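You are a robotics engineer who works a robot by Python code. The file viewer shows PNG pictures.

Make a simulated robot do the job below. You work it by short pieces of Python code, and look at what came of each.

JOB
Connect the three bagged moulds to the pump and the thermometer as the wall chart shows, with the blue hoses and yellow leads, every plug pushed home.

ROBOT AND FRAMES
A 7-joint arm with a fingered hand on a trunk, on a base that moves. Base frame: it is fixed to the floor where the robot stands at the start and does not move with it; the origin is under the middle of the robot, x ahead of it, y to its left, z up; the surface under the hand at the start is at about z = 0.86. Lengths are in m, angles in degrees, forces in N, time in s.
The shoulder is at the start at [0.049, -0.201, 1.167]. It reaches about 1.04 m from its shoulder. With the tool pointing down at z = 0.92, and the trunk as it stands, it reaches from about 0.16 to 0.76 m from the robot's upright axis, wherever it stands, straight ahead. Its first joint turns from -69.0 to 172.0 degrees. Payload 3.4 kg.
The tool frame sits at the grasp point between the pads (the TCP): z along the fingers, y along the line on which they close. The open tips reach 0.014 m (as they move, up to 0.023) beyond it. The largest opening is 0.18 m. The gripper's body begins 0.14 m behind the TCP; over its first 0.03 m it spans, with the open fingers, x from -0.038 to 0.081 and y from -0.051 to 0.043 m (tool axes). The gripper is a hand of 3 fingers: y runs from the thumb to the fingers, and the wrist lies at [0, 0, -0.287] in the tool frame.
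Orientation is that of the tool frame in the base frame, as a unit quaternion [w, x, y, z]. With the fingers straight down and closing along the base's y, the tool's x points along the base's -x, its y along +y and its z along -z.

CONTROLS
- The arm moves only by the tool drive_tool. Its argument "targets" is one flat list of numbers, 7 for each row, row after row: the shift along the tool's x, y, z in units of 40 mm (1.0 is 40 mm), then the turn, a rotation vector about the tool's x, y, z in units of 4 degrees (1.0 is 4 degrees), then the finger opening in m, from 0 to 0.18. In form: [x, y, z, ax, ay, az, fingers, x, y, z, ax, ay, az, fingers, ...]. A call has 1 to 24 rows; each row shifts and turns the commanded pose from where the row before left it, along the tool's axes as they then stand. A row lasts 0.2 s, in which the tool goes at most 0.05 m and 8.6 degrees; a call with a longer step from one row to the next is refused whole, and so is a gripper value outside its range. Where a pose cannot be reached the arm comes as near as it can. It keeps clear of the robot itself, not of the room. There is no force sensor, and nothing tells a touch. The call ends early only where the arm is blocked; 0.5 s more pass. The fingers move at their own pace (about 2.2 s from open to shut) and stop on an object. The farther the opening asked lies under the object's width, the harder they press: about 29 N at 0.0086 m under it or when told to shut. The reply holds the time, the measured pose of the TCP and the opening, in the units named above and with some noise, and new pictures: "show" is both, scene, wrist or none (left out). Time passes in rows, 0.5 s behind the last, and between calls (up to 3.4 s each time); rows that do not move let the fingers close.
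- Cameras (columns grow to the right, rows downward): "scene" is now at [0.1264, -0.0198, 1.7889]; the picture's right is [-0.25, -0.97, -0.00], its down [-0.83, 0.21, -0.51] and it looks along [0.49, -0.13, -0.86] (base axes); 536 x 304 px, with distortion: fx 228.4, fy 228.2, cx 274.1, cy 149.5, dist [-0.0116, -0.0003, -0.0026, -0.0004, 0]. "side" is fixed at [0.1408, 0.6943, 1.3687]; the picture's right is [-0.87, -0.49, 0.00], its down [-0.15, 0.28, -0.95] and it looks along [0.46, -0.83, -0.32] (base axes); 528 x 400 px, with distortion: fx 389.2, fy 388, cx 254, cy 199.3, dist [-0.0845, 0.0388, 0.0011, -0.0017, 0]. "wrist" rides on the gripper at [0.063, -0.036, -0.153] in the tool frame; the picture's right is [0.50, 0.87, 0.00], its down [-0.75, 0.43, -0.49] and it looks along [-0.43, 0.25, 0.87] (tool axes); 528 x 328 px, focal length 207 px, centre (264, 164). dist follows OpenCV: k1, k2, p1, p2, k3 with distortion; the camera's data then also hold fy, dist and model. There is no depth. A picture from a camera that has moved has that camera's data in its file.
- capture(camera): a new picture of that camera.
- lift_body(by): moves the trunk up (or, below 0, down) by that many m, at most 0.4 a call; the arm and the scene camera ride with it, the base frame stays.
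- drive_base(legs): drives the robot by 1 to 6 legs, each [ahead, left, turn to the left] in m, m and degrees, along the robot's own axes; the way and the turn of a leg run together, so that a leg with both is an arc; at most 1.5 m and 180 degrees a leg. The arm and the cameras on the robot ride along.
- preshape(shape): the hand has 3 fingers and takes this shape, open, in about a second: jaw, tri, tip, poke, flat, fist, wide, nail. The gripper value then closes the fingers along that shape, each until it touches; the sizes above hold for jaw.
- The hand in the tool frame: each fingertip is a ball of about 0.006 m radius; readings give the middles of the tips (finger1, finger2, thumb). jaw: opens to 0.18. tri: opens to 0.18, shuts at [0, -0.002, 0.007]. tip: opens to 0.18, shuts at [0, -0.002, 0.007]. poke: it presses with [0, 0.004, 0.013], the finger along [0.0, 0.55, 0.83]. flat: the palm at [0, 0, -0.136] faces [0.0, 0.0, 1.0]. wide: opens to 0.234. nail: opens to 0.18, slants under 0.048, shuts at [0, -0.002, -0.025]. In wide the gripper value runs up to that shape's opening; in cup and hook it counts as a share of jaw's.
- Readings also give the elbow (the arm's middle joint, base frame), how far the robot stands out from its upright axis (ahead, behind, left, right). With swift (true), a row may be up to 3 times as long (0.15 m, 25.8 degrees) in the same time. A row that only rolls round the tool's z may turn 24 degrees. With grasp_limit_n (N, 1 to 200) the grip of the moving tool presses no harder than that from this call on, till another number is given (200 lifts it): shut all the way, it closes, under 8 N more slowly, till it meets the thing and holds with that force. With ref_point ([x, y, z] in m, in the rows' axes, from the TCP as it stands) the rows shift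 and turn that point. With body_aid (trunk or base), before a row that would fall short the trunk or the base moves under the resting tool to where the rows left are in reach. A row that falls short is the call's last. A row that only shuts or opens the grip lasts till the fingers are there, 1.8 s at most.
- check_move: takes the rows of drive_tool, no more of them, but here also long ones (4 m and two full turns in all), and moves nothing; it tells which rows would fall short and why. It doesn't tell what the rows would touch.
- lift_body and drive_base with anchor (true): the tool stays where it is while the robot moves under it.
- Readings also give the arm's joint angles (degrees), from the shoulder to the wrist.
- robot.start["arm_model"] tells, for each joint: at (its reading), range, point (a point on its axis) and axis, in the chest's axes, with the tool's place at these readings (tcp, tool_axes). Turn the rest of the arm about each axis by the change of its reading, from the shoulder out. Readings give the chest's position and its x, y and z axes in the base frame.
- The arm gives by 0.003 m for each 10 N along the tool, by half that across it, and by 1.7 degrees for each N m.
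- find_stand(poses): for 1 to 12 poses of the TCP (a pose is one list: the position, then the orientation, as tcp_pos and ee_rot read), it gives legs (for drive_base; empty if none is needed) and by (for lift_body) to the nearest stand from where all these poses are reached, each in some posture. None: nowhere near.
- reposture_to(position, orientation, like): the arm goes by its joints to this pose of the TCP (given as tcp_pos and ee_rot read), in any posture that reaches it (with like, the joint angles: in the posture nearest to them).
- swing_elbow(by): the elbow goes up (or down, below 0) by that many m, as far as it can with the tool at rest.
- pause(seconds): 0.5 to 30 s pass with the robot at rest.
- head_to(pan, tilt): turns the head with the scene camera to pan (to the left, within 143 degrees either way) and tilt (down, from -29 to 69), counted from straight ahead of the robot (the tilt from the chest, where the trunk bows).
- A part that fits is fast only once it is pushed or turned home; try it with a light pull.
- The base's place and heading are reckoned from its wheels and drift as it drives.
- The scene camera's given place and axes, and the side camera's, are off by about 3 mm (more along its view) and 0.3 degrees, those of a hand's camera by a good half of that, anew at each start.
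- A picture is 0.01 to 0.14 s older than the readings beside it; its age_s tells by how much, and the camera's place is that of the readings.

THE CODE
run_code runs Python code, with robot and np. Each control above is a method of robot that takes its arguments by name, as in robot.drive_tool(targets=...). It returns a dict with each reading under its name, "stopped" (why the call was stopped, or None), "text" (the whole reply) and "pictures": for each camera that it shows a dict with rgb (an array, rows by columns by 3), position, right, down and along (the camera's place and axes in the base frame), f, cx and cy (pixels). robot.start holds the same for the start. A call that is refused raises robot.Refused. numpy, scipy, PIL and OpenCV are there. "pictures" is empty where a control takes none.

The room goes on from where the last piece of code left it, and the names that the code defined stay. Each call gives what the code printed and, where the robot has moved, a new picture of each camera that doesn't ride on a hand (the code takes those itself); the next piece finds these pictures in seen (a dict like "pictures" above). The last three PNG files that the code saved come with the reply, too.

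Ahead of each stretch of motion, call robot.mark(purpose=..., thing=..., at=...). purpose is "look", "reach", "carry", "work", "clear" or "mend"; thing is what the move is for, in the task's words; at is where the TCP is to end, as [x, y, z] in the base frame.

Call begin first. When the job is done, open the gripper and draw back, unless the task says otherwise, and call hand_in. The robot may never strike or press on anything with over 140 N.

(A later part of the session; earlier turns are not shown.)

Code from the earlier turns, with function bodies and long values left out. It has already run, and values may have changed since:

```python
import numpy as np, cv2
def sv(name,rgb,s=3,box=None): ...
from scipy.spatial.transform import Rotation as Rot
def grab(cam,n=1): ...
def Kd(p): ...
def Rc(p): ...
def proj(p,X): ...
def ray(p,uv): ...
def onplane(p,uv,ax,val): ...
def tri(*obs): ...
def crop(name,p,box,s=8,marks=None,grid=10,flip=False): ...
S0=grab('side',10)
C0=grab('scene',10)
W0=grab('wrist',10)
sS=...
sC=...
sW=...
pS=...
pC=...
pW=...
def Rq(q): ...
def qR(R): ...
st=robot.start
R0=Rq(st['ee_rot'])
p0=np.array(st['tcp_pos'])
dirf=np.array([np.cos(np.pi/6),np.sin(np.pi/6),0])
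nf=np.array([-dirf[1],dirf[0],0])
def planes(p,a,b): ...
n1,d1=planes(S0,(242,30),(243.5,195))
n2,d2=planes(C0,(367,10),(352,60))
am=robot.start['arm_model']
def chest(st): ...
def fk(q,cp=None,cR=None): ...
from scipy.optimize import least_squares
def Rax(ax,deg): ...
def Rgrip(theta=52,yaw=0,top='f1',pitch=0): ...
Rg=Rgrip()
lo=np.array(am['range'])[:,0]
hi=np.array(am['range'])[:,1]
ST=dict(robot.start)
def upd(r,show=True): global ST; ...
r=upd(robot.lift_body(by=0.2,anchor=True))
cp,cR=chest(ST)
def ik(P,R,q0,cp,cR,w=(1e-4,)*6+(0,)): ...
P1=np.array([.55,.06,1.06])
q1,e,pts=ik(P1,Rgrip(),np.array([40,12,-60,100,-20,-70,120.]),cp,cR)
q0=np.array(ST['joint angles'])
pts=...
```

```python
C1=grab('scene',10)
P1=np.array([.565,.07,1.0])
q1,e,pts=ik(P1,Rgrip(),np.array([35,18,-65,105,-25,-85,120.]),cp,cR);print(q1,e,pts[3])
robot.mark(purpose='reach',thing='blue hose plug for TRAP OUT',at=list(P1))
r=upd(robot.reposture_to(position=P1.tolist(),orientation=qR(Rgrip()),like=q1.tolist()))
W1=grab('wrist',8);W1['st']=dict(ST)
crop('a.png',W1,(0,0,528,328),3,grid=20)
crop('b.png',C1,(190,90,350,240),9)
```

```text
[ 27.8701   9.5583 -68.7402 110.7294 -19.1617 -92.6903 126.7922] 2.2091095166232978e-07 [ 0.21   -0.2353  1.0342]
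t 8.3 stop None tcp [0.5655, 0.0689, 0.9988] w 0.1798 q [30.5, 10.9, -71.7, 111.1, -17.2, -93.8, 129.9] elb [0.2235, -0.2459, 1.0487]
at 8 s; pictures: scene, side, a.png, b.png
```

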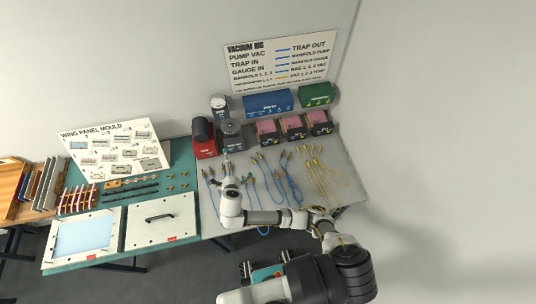

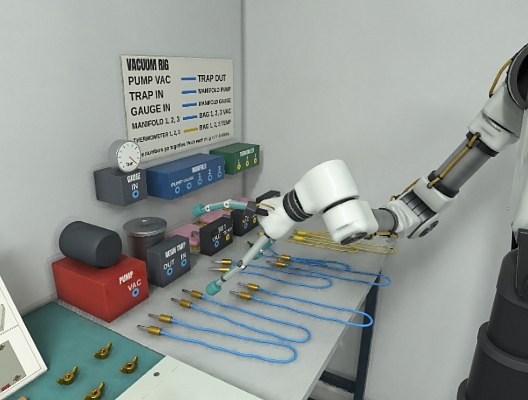

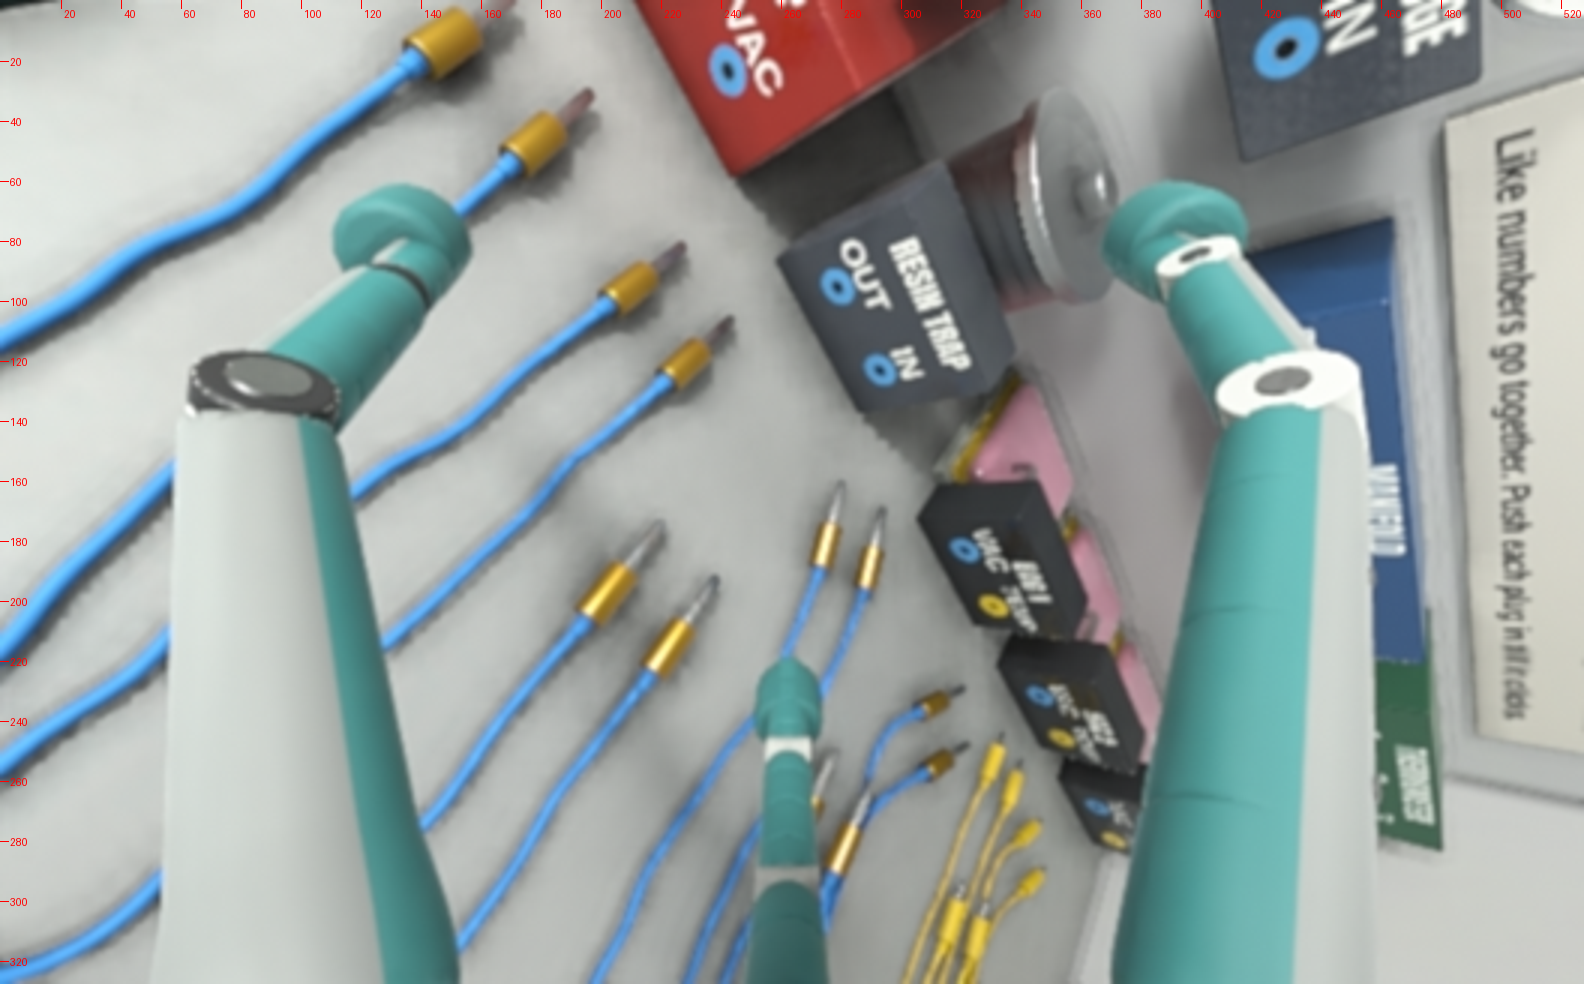

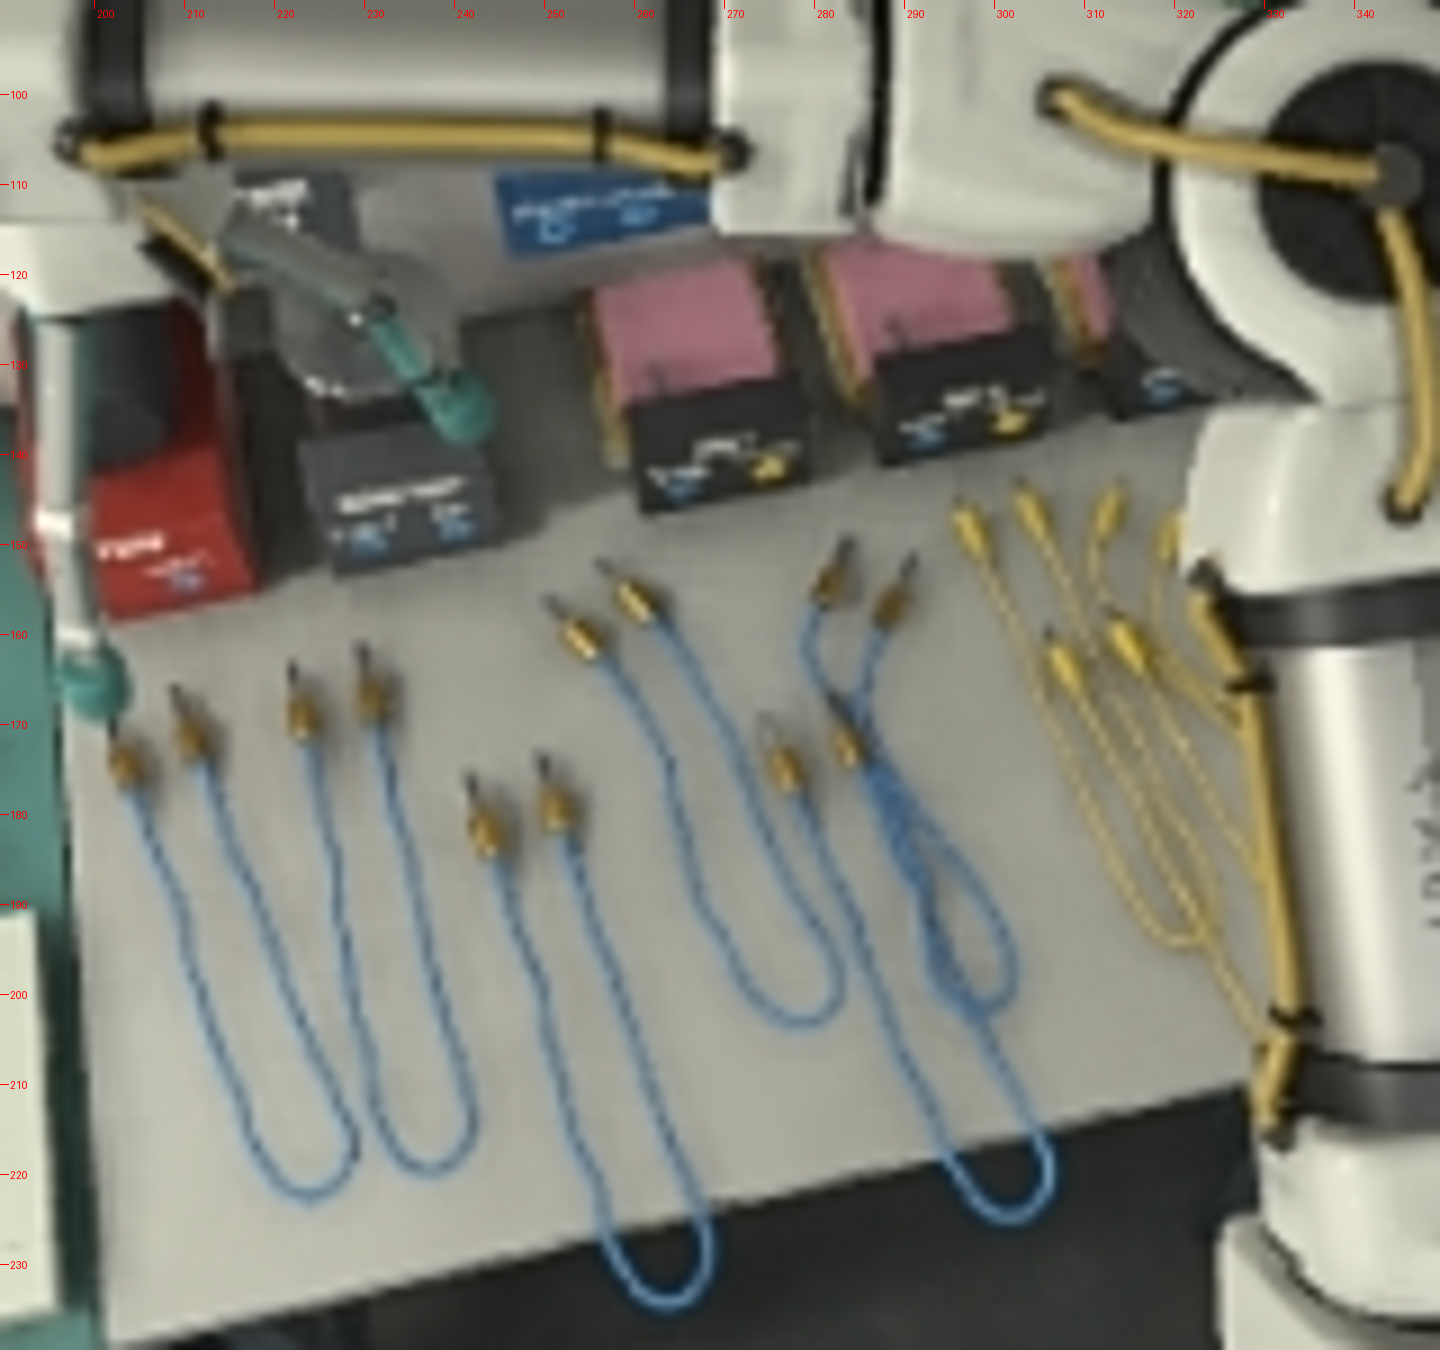

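```python
C2=grab('scene',10);S1=grab('side',6)
R1=Rq(ST['ee_rot']);print((W1['position']-ST['tcp_pos'])@R1,Rc(W1)@R1)
ps=np.array([robot.capture(camera='wrist')['pictures']['wrist']['position'] for i in range(6)]);print(ps)
crop('a.png',W1,(120,0,310,140),8)
crop('b.png',W1,(180,150,390,310),7)
crop('c.png',C2,(190,80,350,200),10)
```

```text
[ 0.0651 -0.0365 -0.1541] [[ 0.4981  0.8671 -0.0021]
 [-0.7547  0.4323 -0.4935]
 [-0.427   0.2474  0.8697]]
[[0.4679 0.1327 1.1242]
 [0.4679 0.1327 1.1242]
 [0.4679 0.1327 1.1242]
 [0.4679 0.1327 1.1242]
 [0.4679 0.1327 1.1242]
 [0.4679 0.1327 1.1242]]
at 8 s; pictures: a.png, b.png, c.png
```

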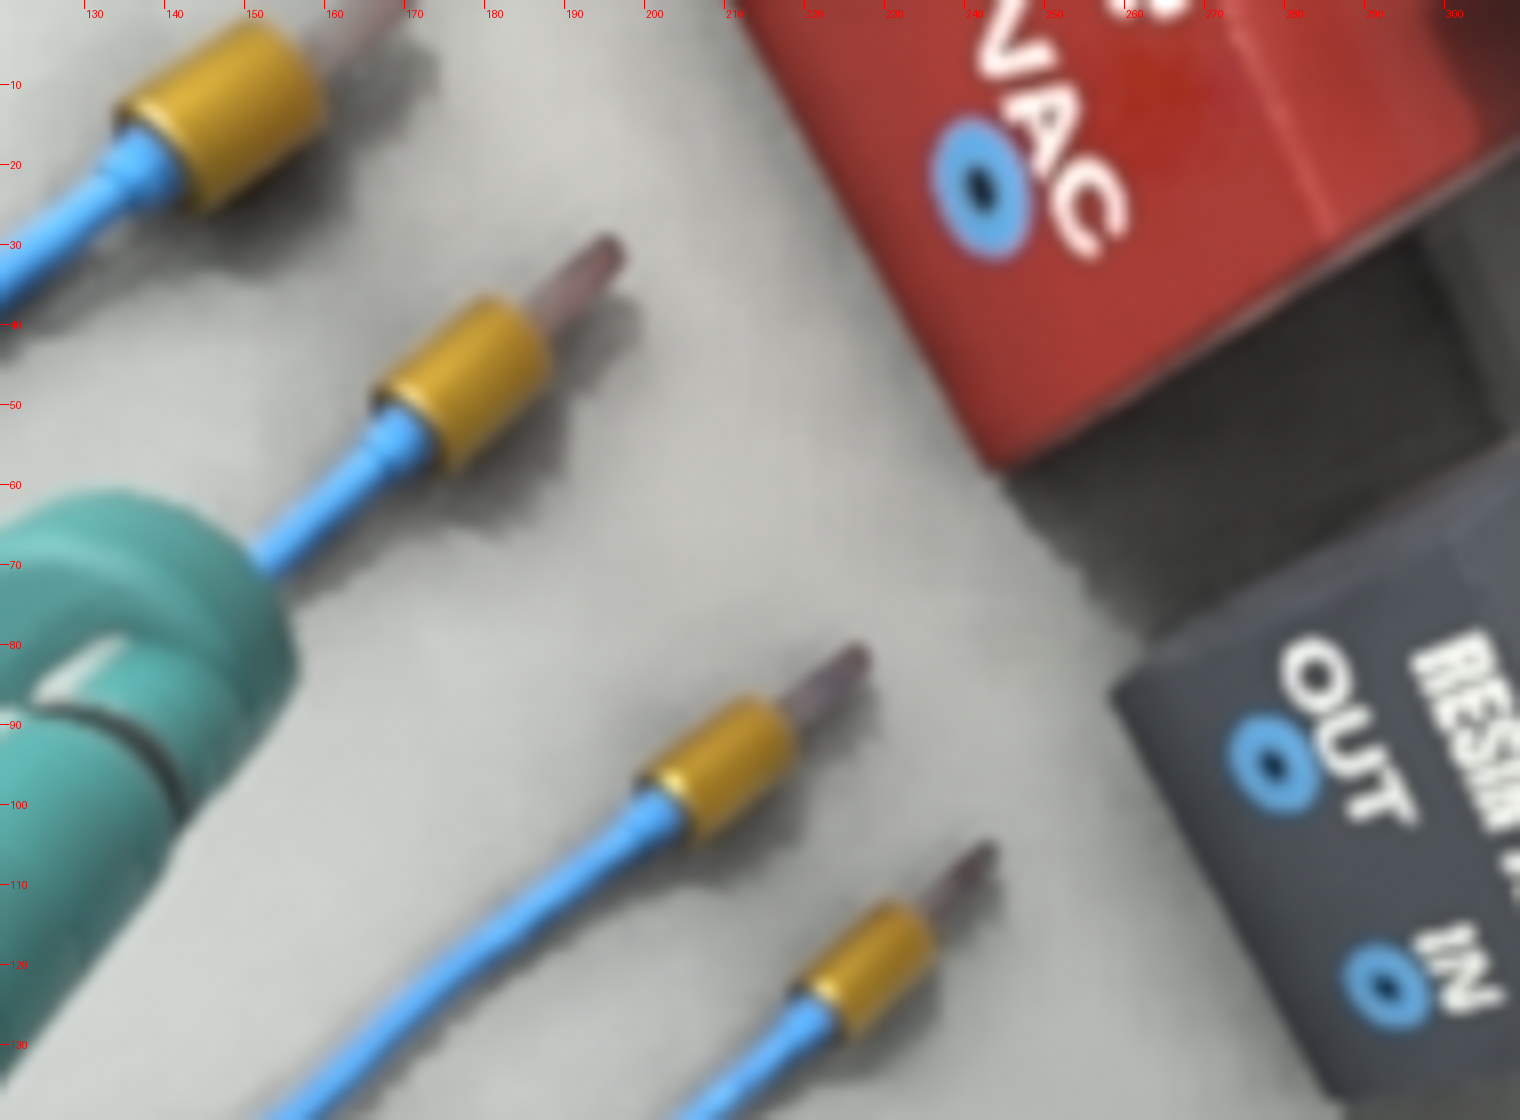

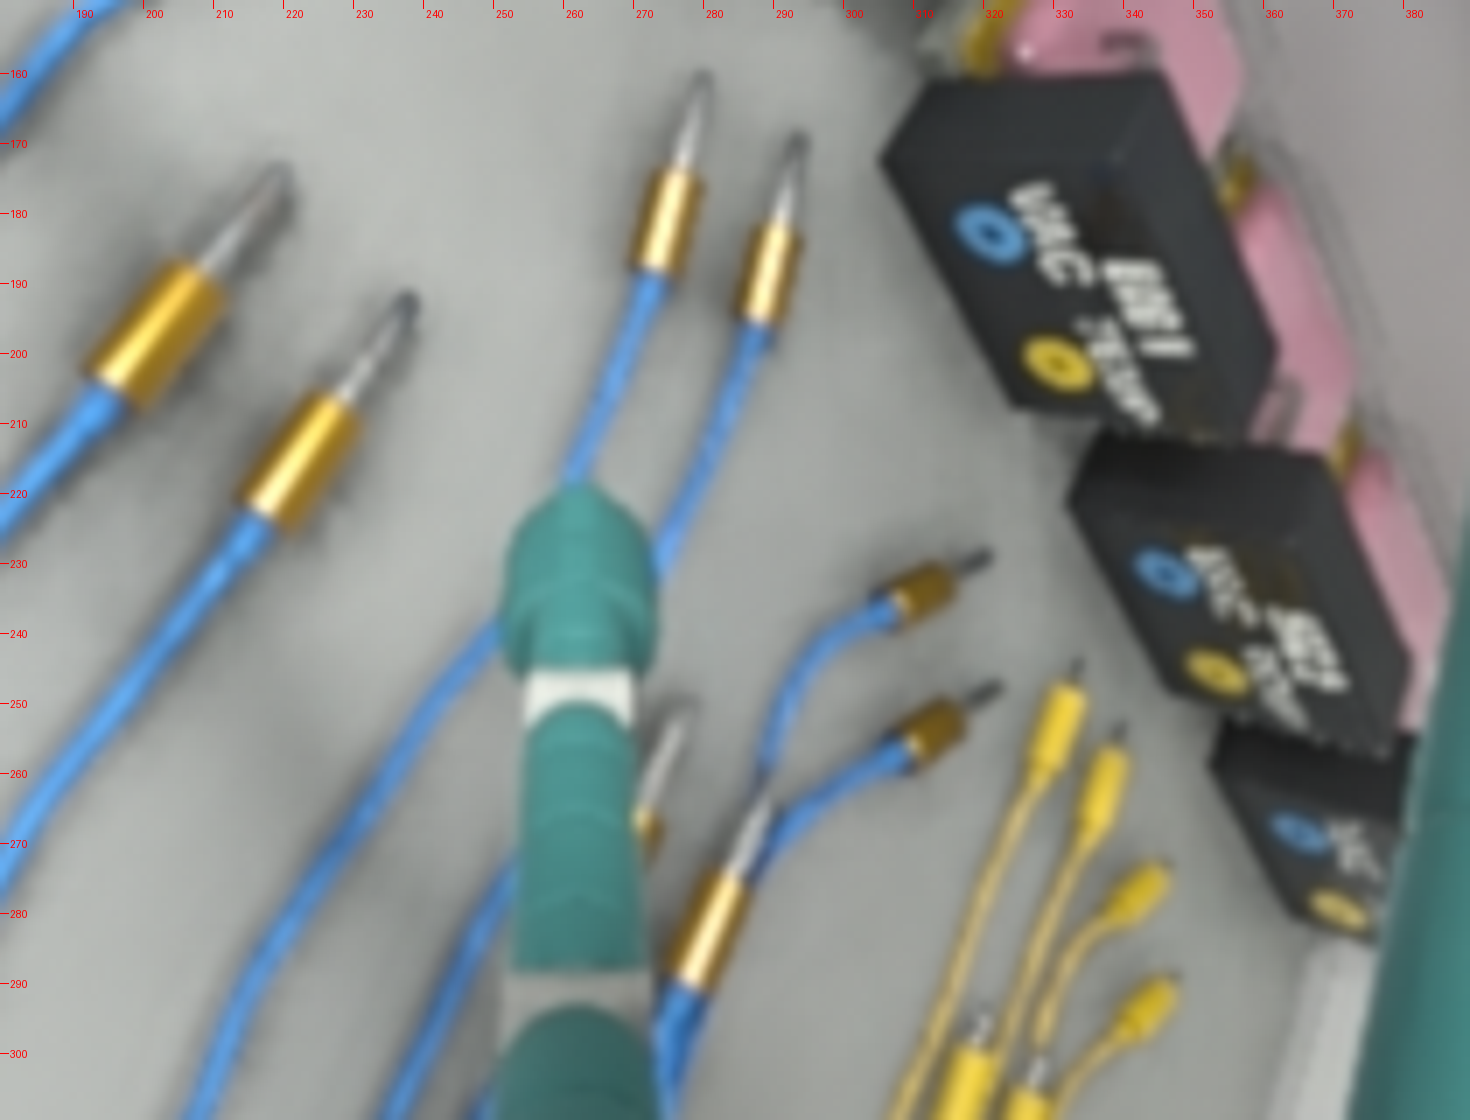

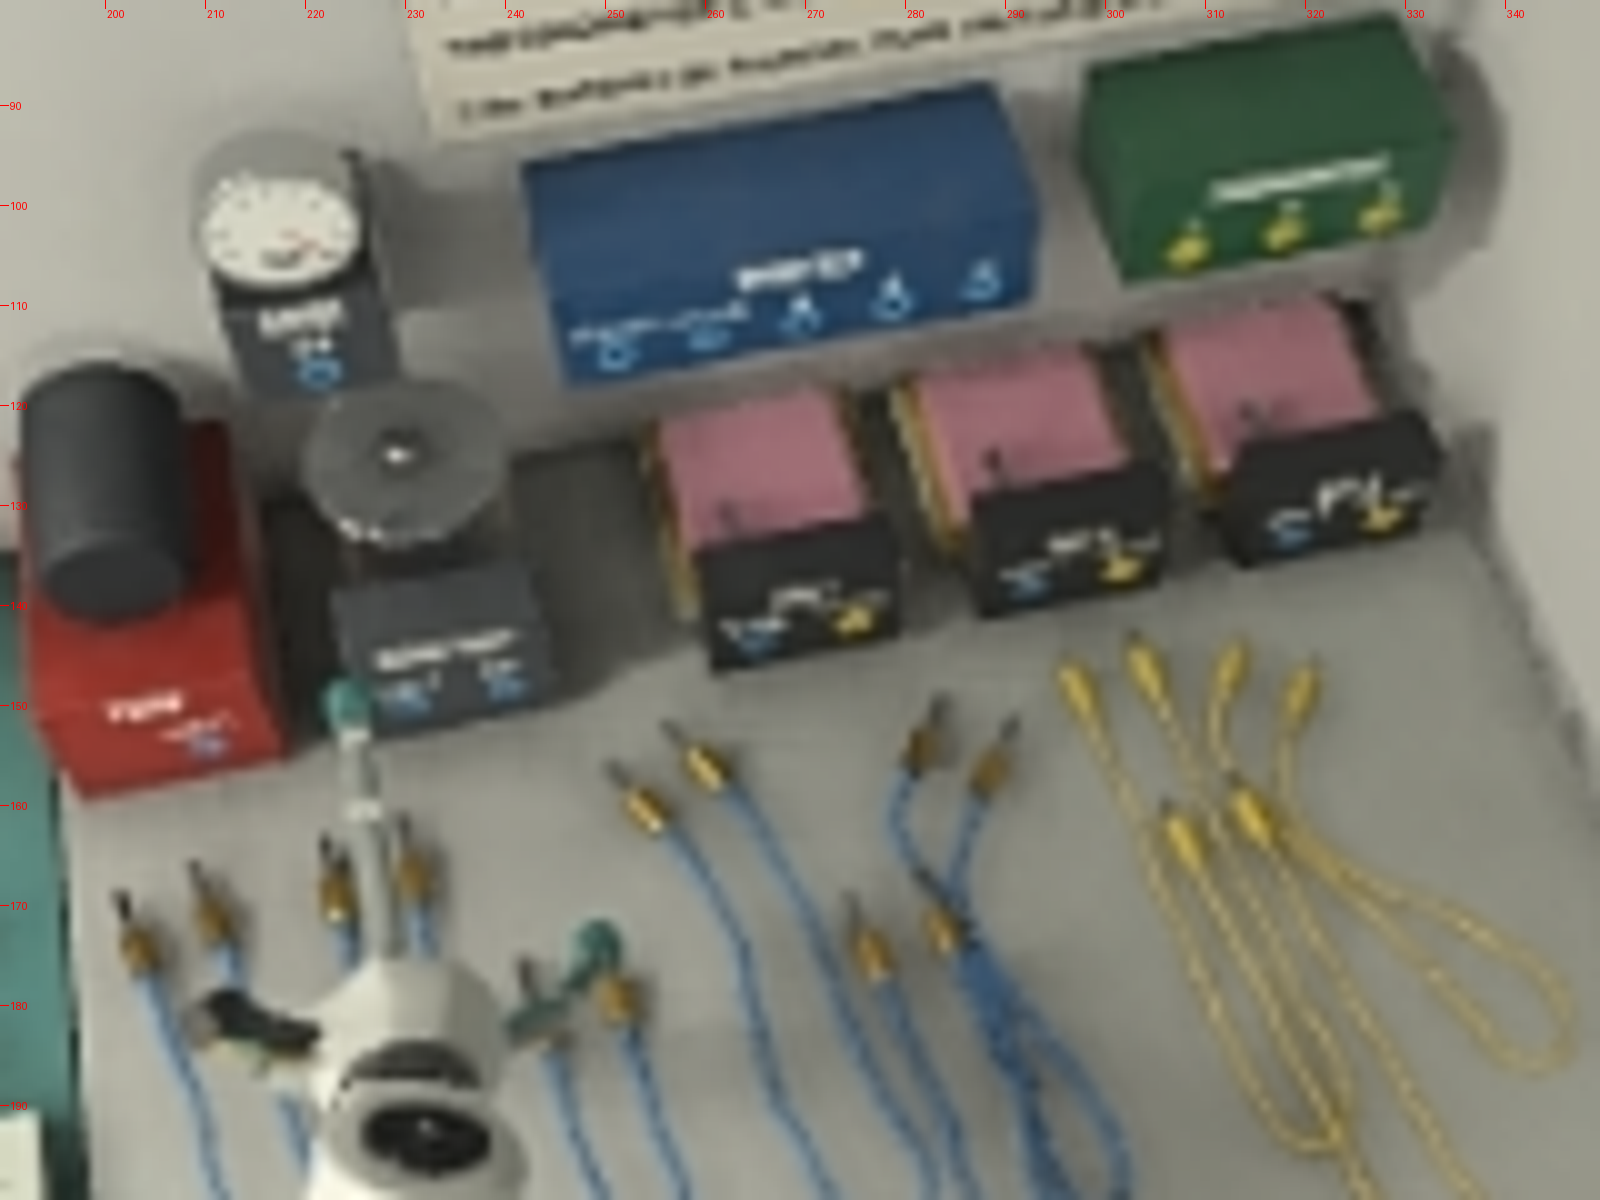

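```python
def colmap(p,kind):
    I=p['f32'];R,G,B=I[...,0],I[...,1],I[...,2]
    if kind=='blue': return np.clip((np.minimum(B-R,(G-R)*1.6)-12)/45,0,1)*np.clip((G-85)/40,0,1)
    if kind=='yel': return np.clip(((R+G)/2-B-18)/50,0,1)*np.clip((R-G+25)/20,0,1)
    if kind=='brass': return np.clip((np.minimum(R-B,(G-B)*1.5)-14)/36,0,1)
def cen(p,uv,kind,rad):
    m=colmap(p,kind);Y,X=np.mgrid[:m.shape[0],:m.shape[1]];c=np.array(uv,float)
    for i in range(5):
        w=m*np.clip(rad+.5-np.hypot(X-c[0],Y-c[1]),0,1)
        if w.sum()<1: return np.array(uv,float)
        c=np.array([(w*X).sum(),(w*Y).sum()])/w.sum()
    return c
sW1=dict(pump=(242.25,23.25),tout=(278.75,95),tin=(292.75,122.75),b1v=(320.9,182.8),b1t=(330.8,201.4),b2v=(346.1,231.5),b2t=(353.4,245.4),b3v=(365.2,268.4),b3t=(370.8,279.4),gauge=(428.2,15.2))
f=lambda X,Y:(190+X/10-.5,80+Y/10-.5)
sC2=dict(pump=f(206,745),tin=f(506,686),b1v=f(757,642),b1t=f(854,620),b2v=f(1030,587),b2t=f(1122,567),b3v=f(1288,532),b3t=f(1381,517),gauge=f(320,372),mP=f(617,354),mG=f(709,337),m1=f(800,319),m2=f(892,302),m3=f(982,284),t1=f(1188,249),t2=f(1284,232),t3=f(1380,215))
names=['A0','A1','B0','B1','C0','C1','D0','D1','E0','E1','F0','F1']
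pW1=[(147.3,13.6),(177.4,47.1),(209,95.5),(227.5,120.5),(201.5,197.1),(222.2,215.4),(274.8,181.2),(289.4,188.6),None,(280.5,282.4),(311.2,234.1),(312.6,254.1)]
OBS=[]
for cam,p,d,rad in [('side',S0,sS,4.5),('scene',C0,sC,3),('scene',C2,sC2,2.6),('wrist',W0,sW,8),('wrist',W1,sW1,13)]:
    for k,uv in d.items():
        c=cen(p,uv,'yel' if (k[0]=='t' and k[1] in '123') or k[-1]=='t' and k[0]=='b' else 'blue',rad)
        if np.linalg.norm(c-uv)>.6: print(cam,k,uv,c); c=np.array(uv)
        OBS.append((cam,p,k,(c+uv)/2))
for cam,p,d,rad in [('side',S0,pS,7),('scene',C0,pC,4.5),('wrist',W0,pW,9),('wrist',W1,pW1,15)]:
    for k,uv in zip(names,d):
        if uv is None: continue
        c=cen(p,uv,'brass',rad)
        if np.linalg.norm(c-uv)>.9: print(cam,k,uv,c); c=np.array(uv)
        OBS.append((cam,p,k,c))
def corr(p,c):
    q=dict(p);R=Rc(p);R2=Rot.from_rotvec(c[3:6]).as_matrix()@R
    q['position']=np.array(p['position'])+c[:3]@R+(c[6:9] if len(c)>6 else 0);q['right'],q['down'],q['along']=R2;return q
def BA(OBS,X0=None,extra=None,verbose=True):
    keys=sorted({o[2] for o in OBS});keys=[k for k in keys if sum(o[2]==k for o in OBS)>1]
    X0=np.array([tri(*[(o[1],o[3]) for o in OBS if o[2]==k])[0] for k in keys])
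    groups={}
    for o in OBS:
        if o[2] in keys: groups.setdefault(id(o[1]),[]).append(o)
    def unpack(x): return dict(side=x[:6],scene=x[6:12],wrist=x[12:21]),x[21:].reshape(-1,3)
    def f(x):
        cc,X=unpack(x);res=[]
        for g in groups.values():
            q=corr(g[0][1],cc[g[0][0]]);uv=proj(q,X[[keys.index(o[2]) for o in g]])
            res.append(((uv-np.array([o[3] for o in g]))/(.3 if g[0][0]!='scene' else .4)).ravel())
        for k in('side','scene'): res.append(cc[k]/np.array([.003,.003,.005,.005,.005,.005]))
        res.append((cc['wrist']-[0,0,0,0,0,0,-.0006,-.0015,-.0025])/np.array([.0015,.0015,.002,.003,.003,.003,.001,.001,.001]))
        if extra: res.append(extra(cc,dict(zip(keys,X))))
        return np.concatenate(res)
    s=least_squares(f,np.r_[np.zeros(21),X0.ravel()],loss='soft_l1',x_scale=.001);cc,X=unpack(s.x)
    if verbose:
        print('rms',np.sqrt(np.mean(s.fun**2)));[print(k,v) for k,v in cc.items()]
    return cc,dict(zip(keys,X))
CC,PT=BA(OBS)
for k,v in PT.items():print(k,v)
```

```text
scene mP (251.2, 114.9) [251.0029 114.277 ]
scene mG (260.4, 113.2) [260.0097 112.5245]
wrist mP (135.3, 165.1) [134.4693 167.0942]
wrist m3 (39.9, 123.3) [ 38.8286 123.7431]
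wrist b1v (320.9, 182.8) [321.5515 182.8458]
wrist b3v (365.2, 268.4) [365.7654 268.7205]
side D0 (224, 268.3) [224.4462 265.8874]
side D1 (226, 260.7) [224.844 265.076]
side E0 (280.3, 263.3) [281.6265 260.966 ]
side E1 (284.5, 256.3) [283.0179 259.7333]
side F1 (265.7, 243.5) [265.3917 239.5415]
wrist B1 (239.2, 112.2) [239.6534 113.019 ]
wrist C1 (224, 63) [224.4413  63.7996]
wrist D1 (180.3, 91) [180.9806  91.8388]
wrist E0 (174, 28.5) [174.7578  29.3905]
wrist E1 (157, 20.5) [157.7822  21.7578]
wrist A0 (147.3, 13.6) [148.5092  12.5264]
wrist A1 (177.4, 47.1) [178.5694  46.1087]
wrist B0 (209, 95.5) [210.3569  94.6022]
wrist B1 (227.5, 120.5) [228.6225 119.8862]
wrist D0 (274.8, 181.2) [281.6307 184.2676]
wrist D1 (289.4, 188.6) [281.6316 184.2686]
wrist F1 (312.6, 254.1) [330.6846 259.5529]
rms 0.5305881777063097
side [ 0.0014  0.0026 -0.0032  0.0039 -0.0016 -0.0001]
scene [ 0.0011 -0.0017 -0.002  -0.0023  0.0007  0.0021]
wrist [ 0.0031  0.0003  0.0012  0.008   0.0006 -0.0007 -0.0005 -0.0014 -0.0025]
A0 [0.6367 0.2228 0.8643]
A1 [0.6447 0.1812 0.8645]
B0 [0.6428 0.1147 0.8644]
B1 [0.6445 0.072  0.8642]
C0 [0.5416 0.0193 0.8648]
C1 [ 0.5455 -0.0235  0.864 ]
D0 [ 0.6524 -0.0612  0.8671]
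D1 [ 0.6712 -0.1002  0.8665]
E0 [ 0.5358 -0.1629  0.8653]
E1 [ 0.5412 -0.2033  0.8656]
F0 [ 0.6567 -0.223   0.8641]
F1 [ 0.6285 -0.2528  0.8665]
b1t [ 0.7328 -0.2023  0.8867]
b1v [ 0.7341 -0.1458  0.8864]
b2t [ 0.7287 -0.3616  0.8875]
b2v [ 0.7303 -0.3062  0.8872]
b3t [ 0.7253 -0.5229  0.887 ]
b3v [ 0.7269 -0.4667  0.8872]
gauge [0.8275 0.0557 1.0804]
m1 [ 0.8232 -0.1965  1.0508]
m2 [ 0.8225 -0.2469  1.05  ]
m3 [ 0.8195 -0.2947  1.0512]
mG [ 0.8236 -0.1457  1.0501]
mP [ 0.8237 -0.0945  1.0509]
pump [0.7401 0.1676 0.8925]
t1 [ 0.8178 -0.4116  1.0504]
t2 [ 0.8167 -0.4669  1.0501]
t3 [ 0.8155 -0.5221  1.0501]
tin [0.7368 0.0002 0.8924]
tout [0.7379 0.0544 0.8925]
at 8 s; pictures: none, as the robot has not moved
```

```python
Wc=lambda p:corr(p,CC['wrist'])
for nm,uv in dict(rear=(222.1,125.1),front=(233.9,114.8),tip=(243.3,105.2),boot=(218.5,128.5)).items(): print(nm,onplane(Wc(W1),uv,2,.8643))
CMD=[P1.copy(),Rgrip(),0.18]
LOG=[]
def rows_for(wps,start=None,vmax=0.035,amax=6.5,nmin=1,ease=True):
    # wps: list of (P,R,w); smooth path through them
    from scipy.spatial.transform import Slerp
    from scipy.ndimage import gaussian_filter1d
    P0,R0_,w0=start or CMD
    Ps=np.array([P0]+[w[0] for w in wps],float);Rs=Rot.from_matrix([R0_]+[w[1] for w in wps]);ws=[w0]+[w[2] for w in wps]
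    seg=[]
    for i in range(len(wps)):
        v=wps[i][3] if len(wps[i])>3 else vmax
        seg.append(max(np.linalg.norm(Ps[i+1]-Ps[i])/v,np.degrees((Rs[i].inv()*Rs[i+1]).magnitude())/amax,1e-3))
    T=np.r_[0,np.cumsum(seg)];n=max(int(np.ceil(T[-1]+(1 if ease and T[-1]>1.5 else 0))),nmin)
    t=np.arange(1,n+1)/n
    if ease and n>2:
        a=min(1.0/n,.5);vm=1/(1-a);t=np.where(t<a,vm*t*t/(2*a),np.where(t>1-a,1-vm*(1-t)**2/(2*a),vm*(t-a/2)))
    t=np.clip(t*T[-1],0,T[-1]);sl=Slerp(T,Rs)
    out=[]
    for ti in t:
        i=min(np.searchsorted(T,ti-1e-9),len(wps));i=max(i,1)
        out.append((np.array([np.interp(ti,T,Ps[:,k]) for k in range(3)]),sl([ti]).as_matrix()[0],ws[i]))
    return out
def torows(path,start=None):
    P,R,_=start or CMD;rows=[]
    for Pn,Rn,w in path:
        rows+=list(R.T@(Pn-P)/.04)+list(np.degrees(Rot.from_matrix(R.T@Rn).as_rotvec())/4)+[float(w)];P,R=Pn,Rn
    return [float(x) for x in rows]
def run(path,show=True,**kw):
    global CMD
    for i in range(0,len(path),24):
        ch=path[i:i+24];r=robot.drive_tool(targets=torows(ch),**kw);CMD=[ch[-1][0].copy(),ch[-1][1].copy(),ch[-1][2]];upd(r,False)
        dp=np.array(r['tcp_pos'])-CMD[0];dr=np.degrees(Rot.from_matrix(Rq(r['ee_rot'])@CMD[1].T).as_rotvec())
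        if show: print('t',r['clock'],'stop',r['stopped'],'tcp',r['tcp_pos'],'err mm',(dp*1000).round(1),'deg',dr.round(1),'w',r['width'],'\n   q',r['joint angles'],'elb',r['elbow'],'tips',r['fingertips'])
        if r['stopped'] or np.linalg.norm(dp)>.012: print(r['text']);raise RuntimeError('stopped')
    return r
def go(*wps,nmin=1,vmax=.035,show=True,**kw): return run(rows_for(list(wps),vmax=vmax,nmin=nmin),show=show,**kw)
def wr(n=6):
    p=grab('wrist',n);p['st']=dict(ST);p['cmd']=[CMD[0].copy(),CMD[1].copy(),CMD[2]];LOG.append(p);return p
F1=np.array([np.cos(np.pi/6),.5,0])
def tcp_for(G,R,r=0.015,z=0.008): return np.array(G)-R@(-r/2*F1+[0,0,z])
tipB1=onplane(Wc(W1),(243.3,105.2),2,.8643);d=tipB1-PT['B1'];yaw=np.degrees(np.arctan2(d[1],d[0]));print('yaw',yaw)
TH=58;R=Rgrip(TH,yaw);u=Rax('z',yaw)[:,0]
G=PT['B1']-.006*u
P=tcp_for(G+[0,0,.03],R)
robot.mark(purpose='reach',thing='blue hose plug for TRAP OUT',at=tcp_for(G,R).tolist())
go((P,R,.03),nmin=12)
W2=wr();S2=grab('side',6)
R2=Rq(ST['ee_rot']);print((W2['position']-ST['tcp_pos'])@R2,Rc(W2)@R2)
tips=ST['tcp_pos']+np.array(ST['fingertips'])@R2.T
crop('a.png',W2,(0,0,528,328),3,grid=20)
crop('b.png',W2,(190,90,340,220),10,marks=proj(Wc(W2),np.r_[tips,[G],[PT['B1']],[tipB1]]))
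crop('c.png',S2,(150,200,300,320),10,marks=proj(corr(S2,CC['side']),tips))
```

```text
rear [0.6319 0.0724 0.8643]
front [0.6598 0.0723 0.8643]
tip [0.6855 0.0739 0.8643]
boot [0.6237 0.0721 0.8643]
yaw 2.6380232298443684
t 11.1 stop None tcp [0.6354, 0.0725, 0.9048] err mm [-0.3  0.9 -0. ] deg [-0.2  0.1  0. ] w 0.0289 
   q [30.3, 12.6, -74.3, 90.6, -24.4, -70.5, 139.5] elb [0.2198, -0.2551, 1.0431] tips [[0.0183, 0.0103, 0.0073], [-0.0185, 0.0104, 0.0066], [-0.0001, -0.0216, 0.0074]]
[ 0.0639 -0.0344 -0.1546] [[ 0.4985  0.8669 -0.0017]
 [-0.7546  0.433  -0.493 ]
 [-0.4266  0.2471  0.87  ]]
at 11 s; pictures: scene, side, a.png, b.png, c.png
```

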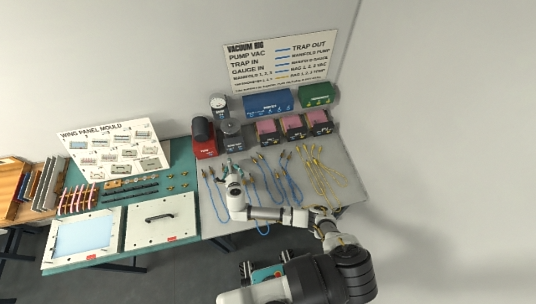

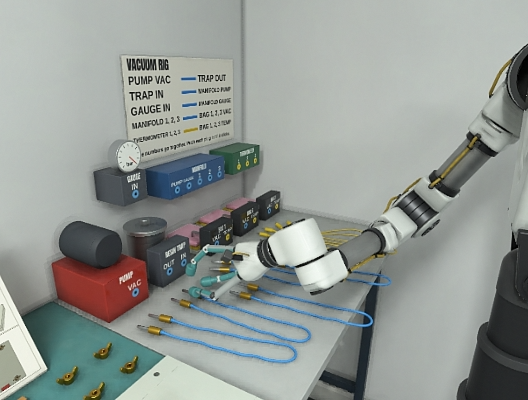

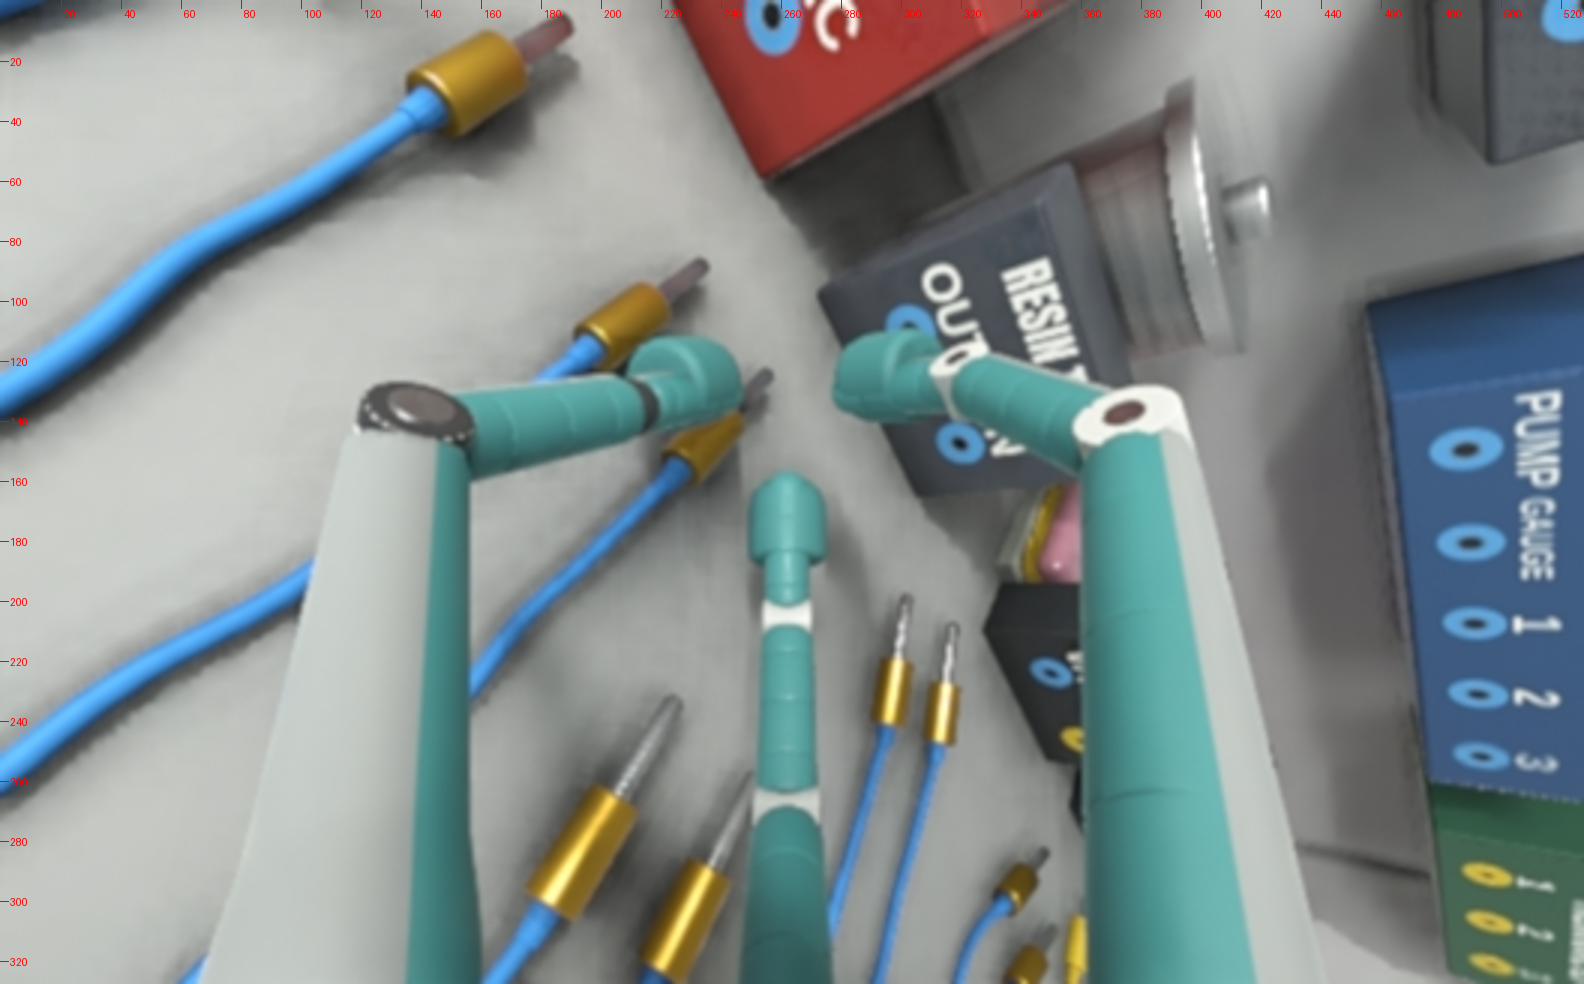

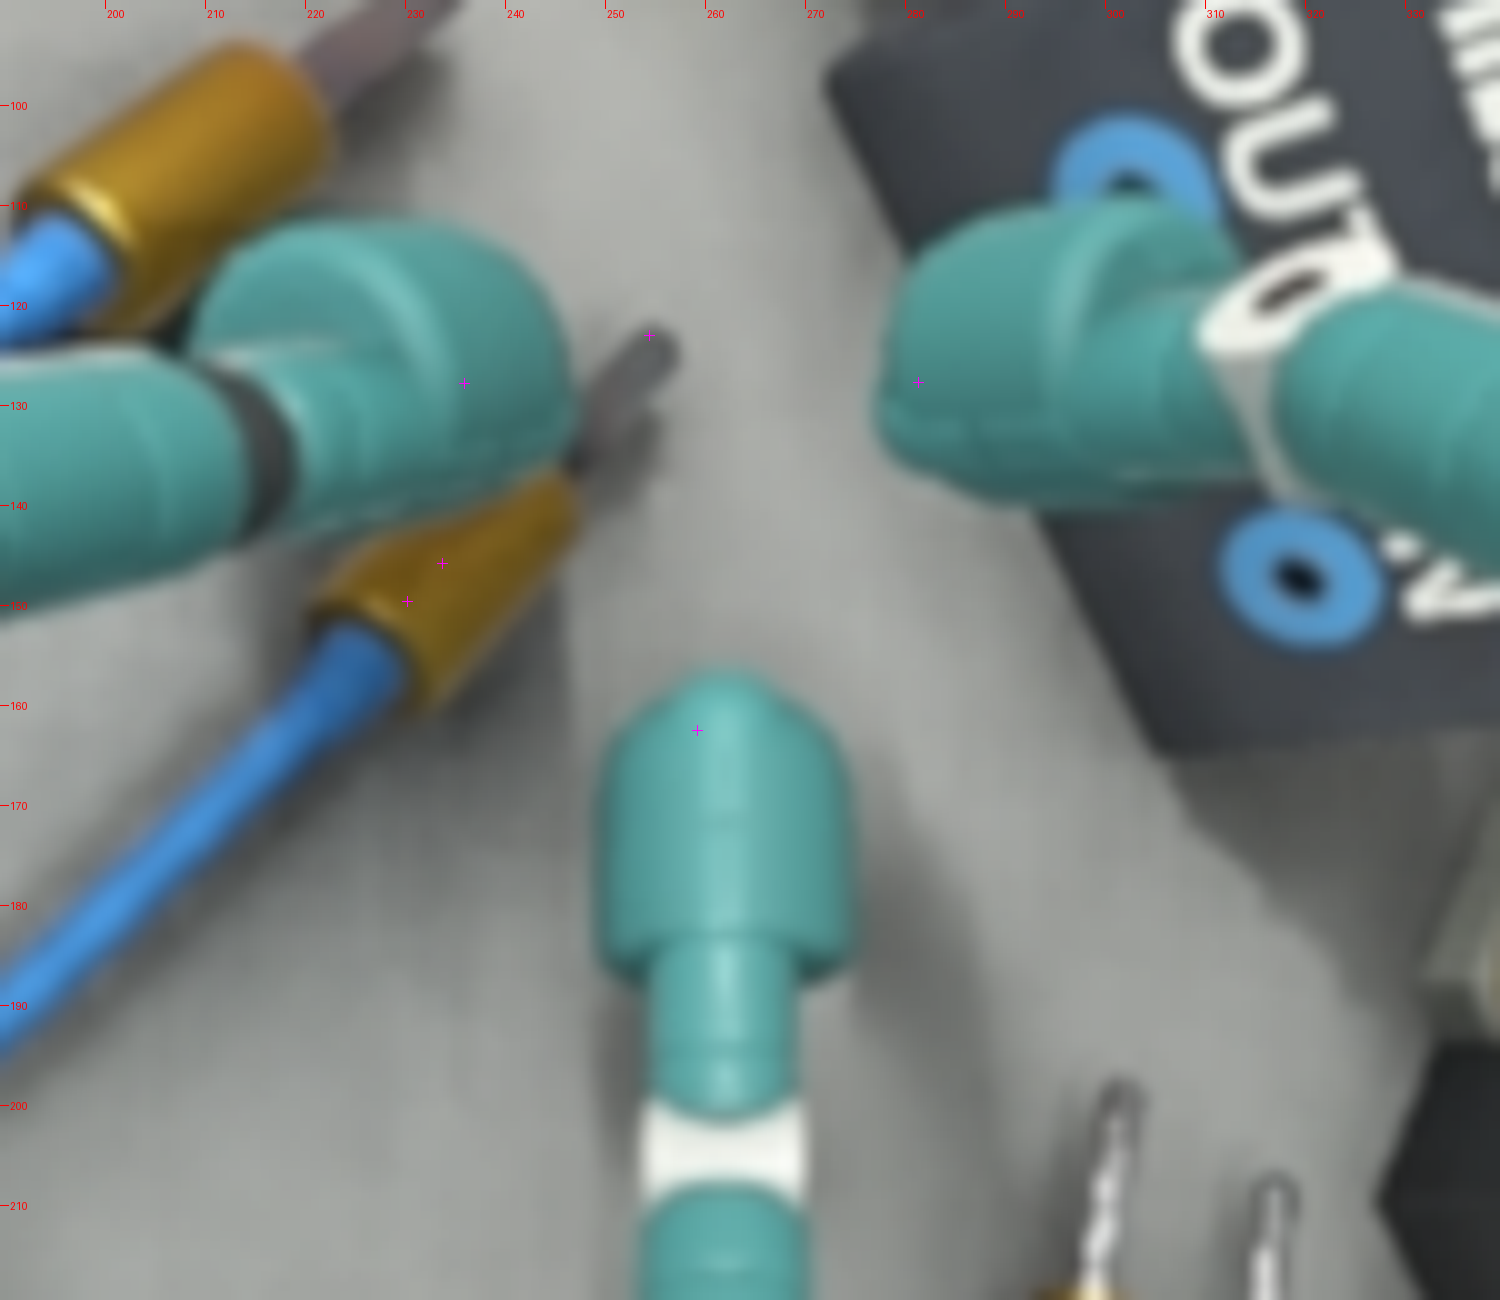

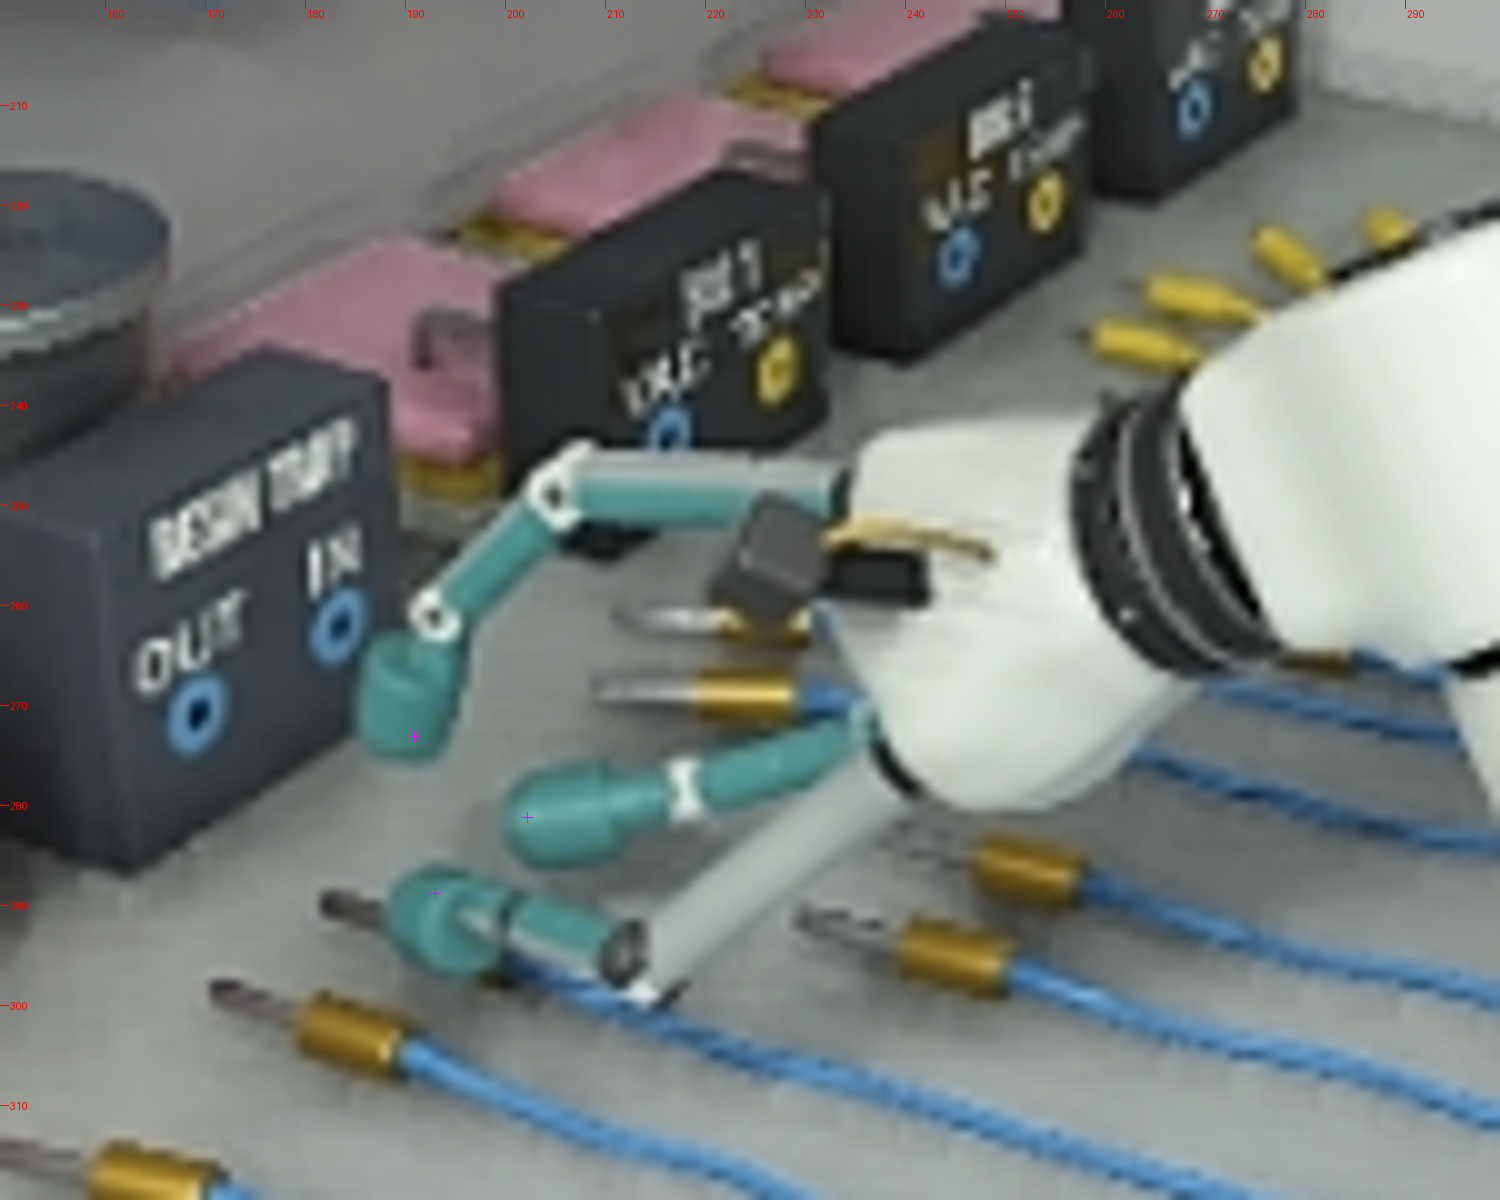

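```python
W1['cmd']=[P1,Rgrip(),.18];W0['cmd']=[p0,R0,.18];W0['st']=robot.start
for W in (W0,W1,W2):
    P_,R_,_=W['cmd'];print((W['position']-P_)@R_,np.degrees(Rot.from_matrix((Rc(W)@R_)@(Rc(W2)@W2['cmd'][1]).T).as_rotvec()), (np.array(W['st']['tcp_pos'])-P_)*1000)
    c_,r_=chest(W['st']);pf,Rf,_,_=fk(W['st']['joint angles'],c_,r_);print('   fk',(pf-P_)*1000)
print(W2['position'],W2['right'])
crop('a.png',W2,(440,120,528,328),6)
crop('b.png',W2,(120,0,280,130),9)
crop('c.png',W2,(160,190,380,328),7)
```

```text
[ 0.0619 -0.0344 -0.156 ] [-0.15    0.1427 -0.0972] [0. 0. 0.]
   fk [-3.5692  1.7451  1.9912]
[ 0.0643 -0.0353 -0.153 ] [-0.1332  0.2594 -0.03  ] [ 0.5 -1.1 -1.2]
   fk [-3.4039  1.5963  0.1662]
[ 0.0646 -0.0355 -0.1546] [0. 0. 0.] [-0.2566  0.8849 -0.0103]
   fk [-3.5207 -0.2183  3.0943]
[0.522  0.1295 1.0191] [ 0.4812 -0.477   0.7355]
at 11 s; pictures: a.png, b.png, c.png
```

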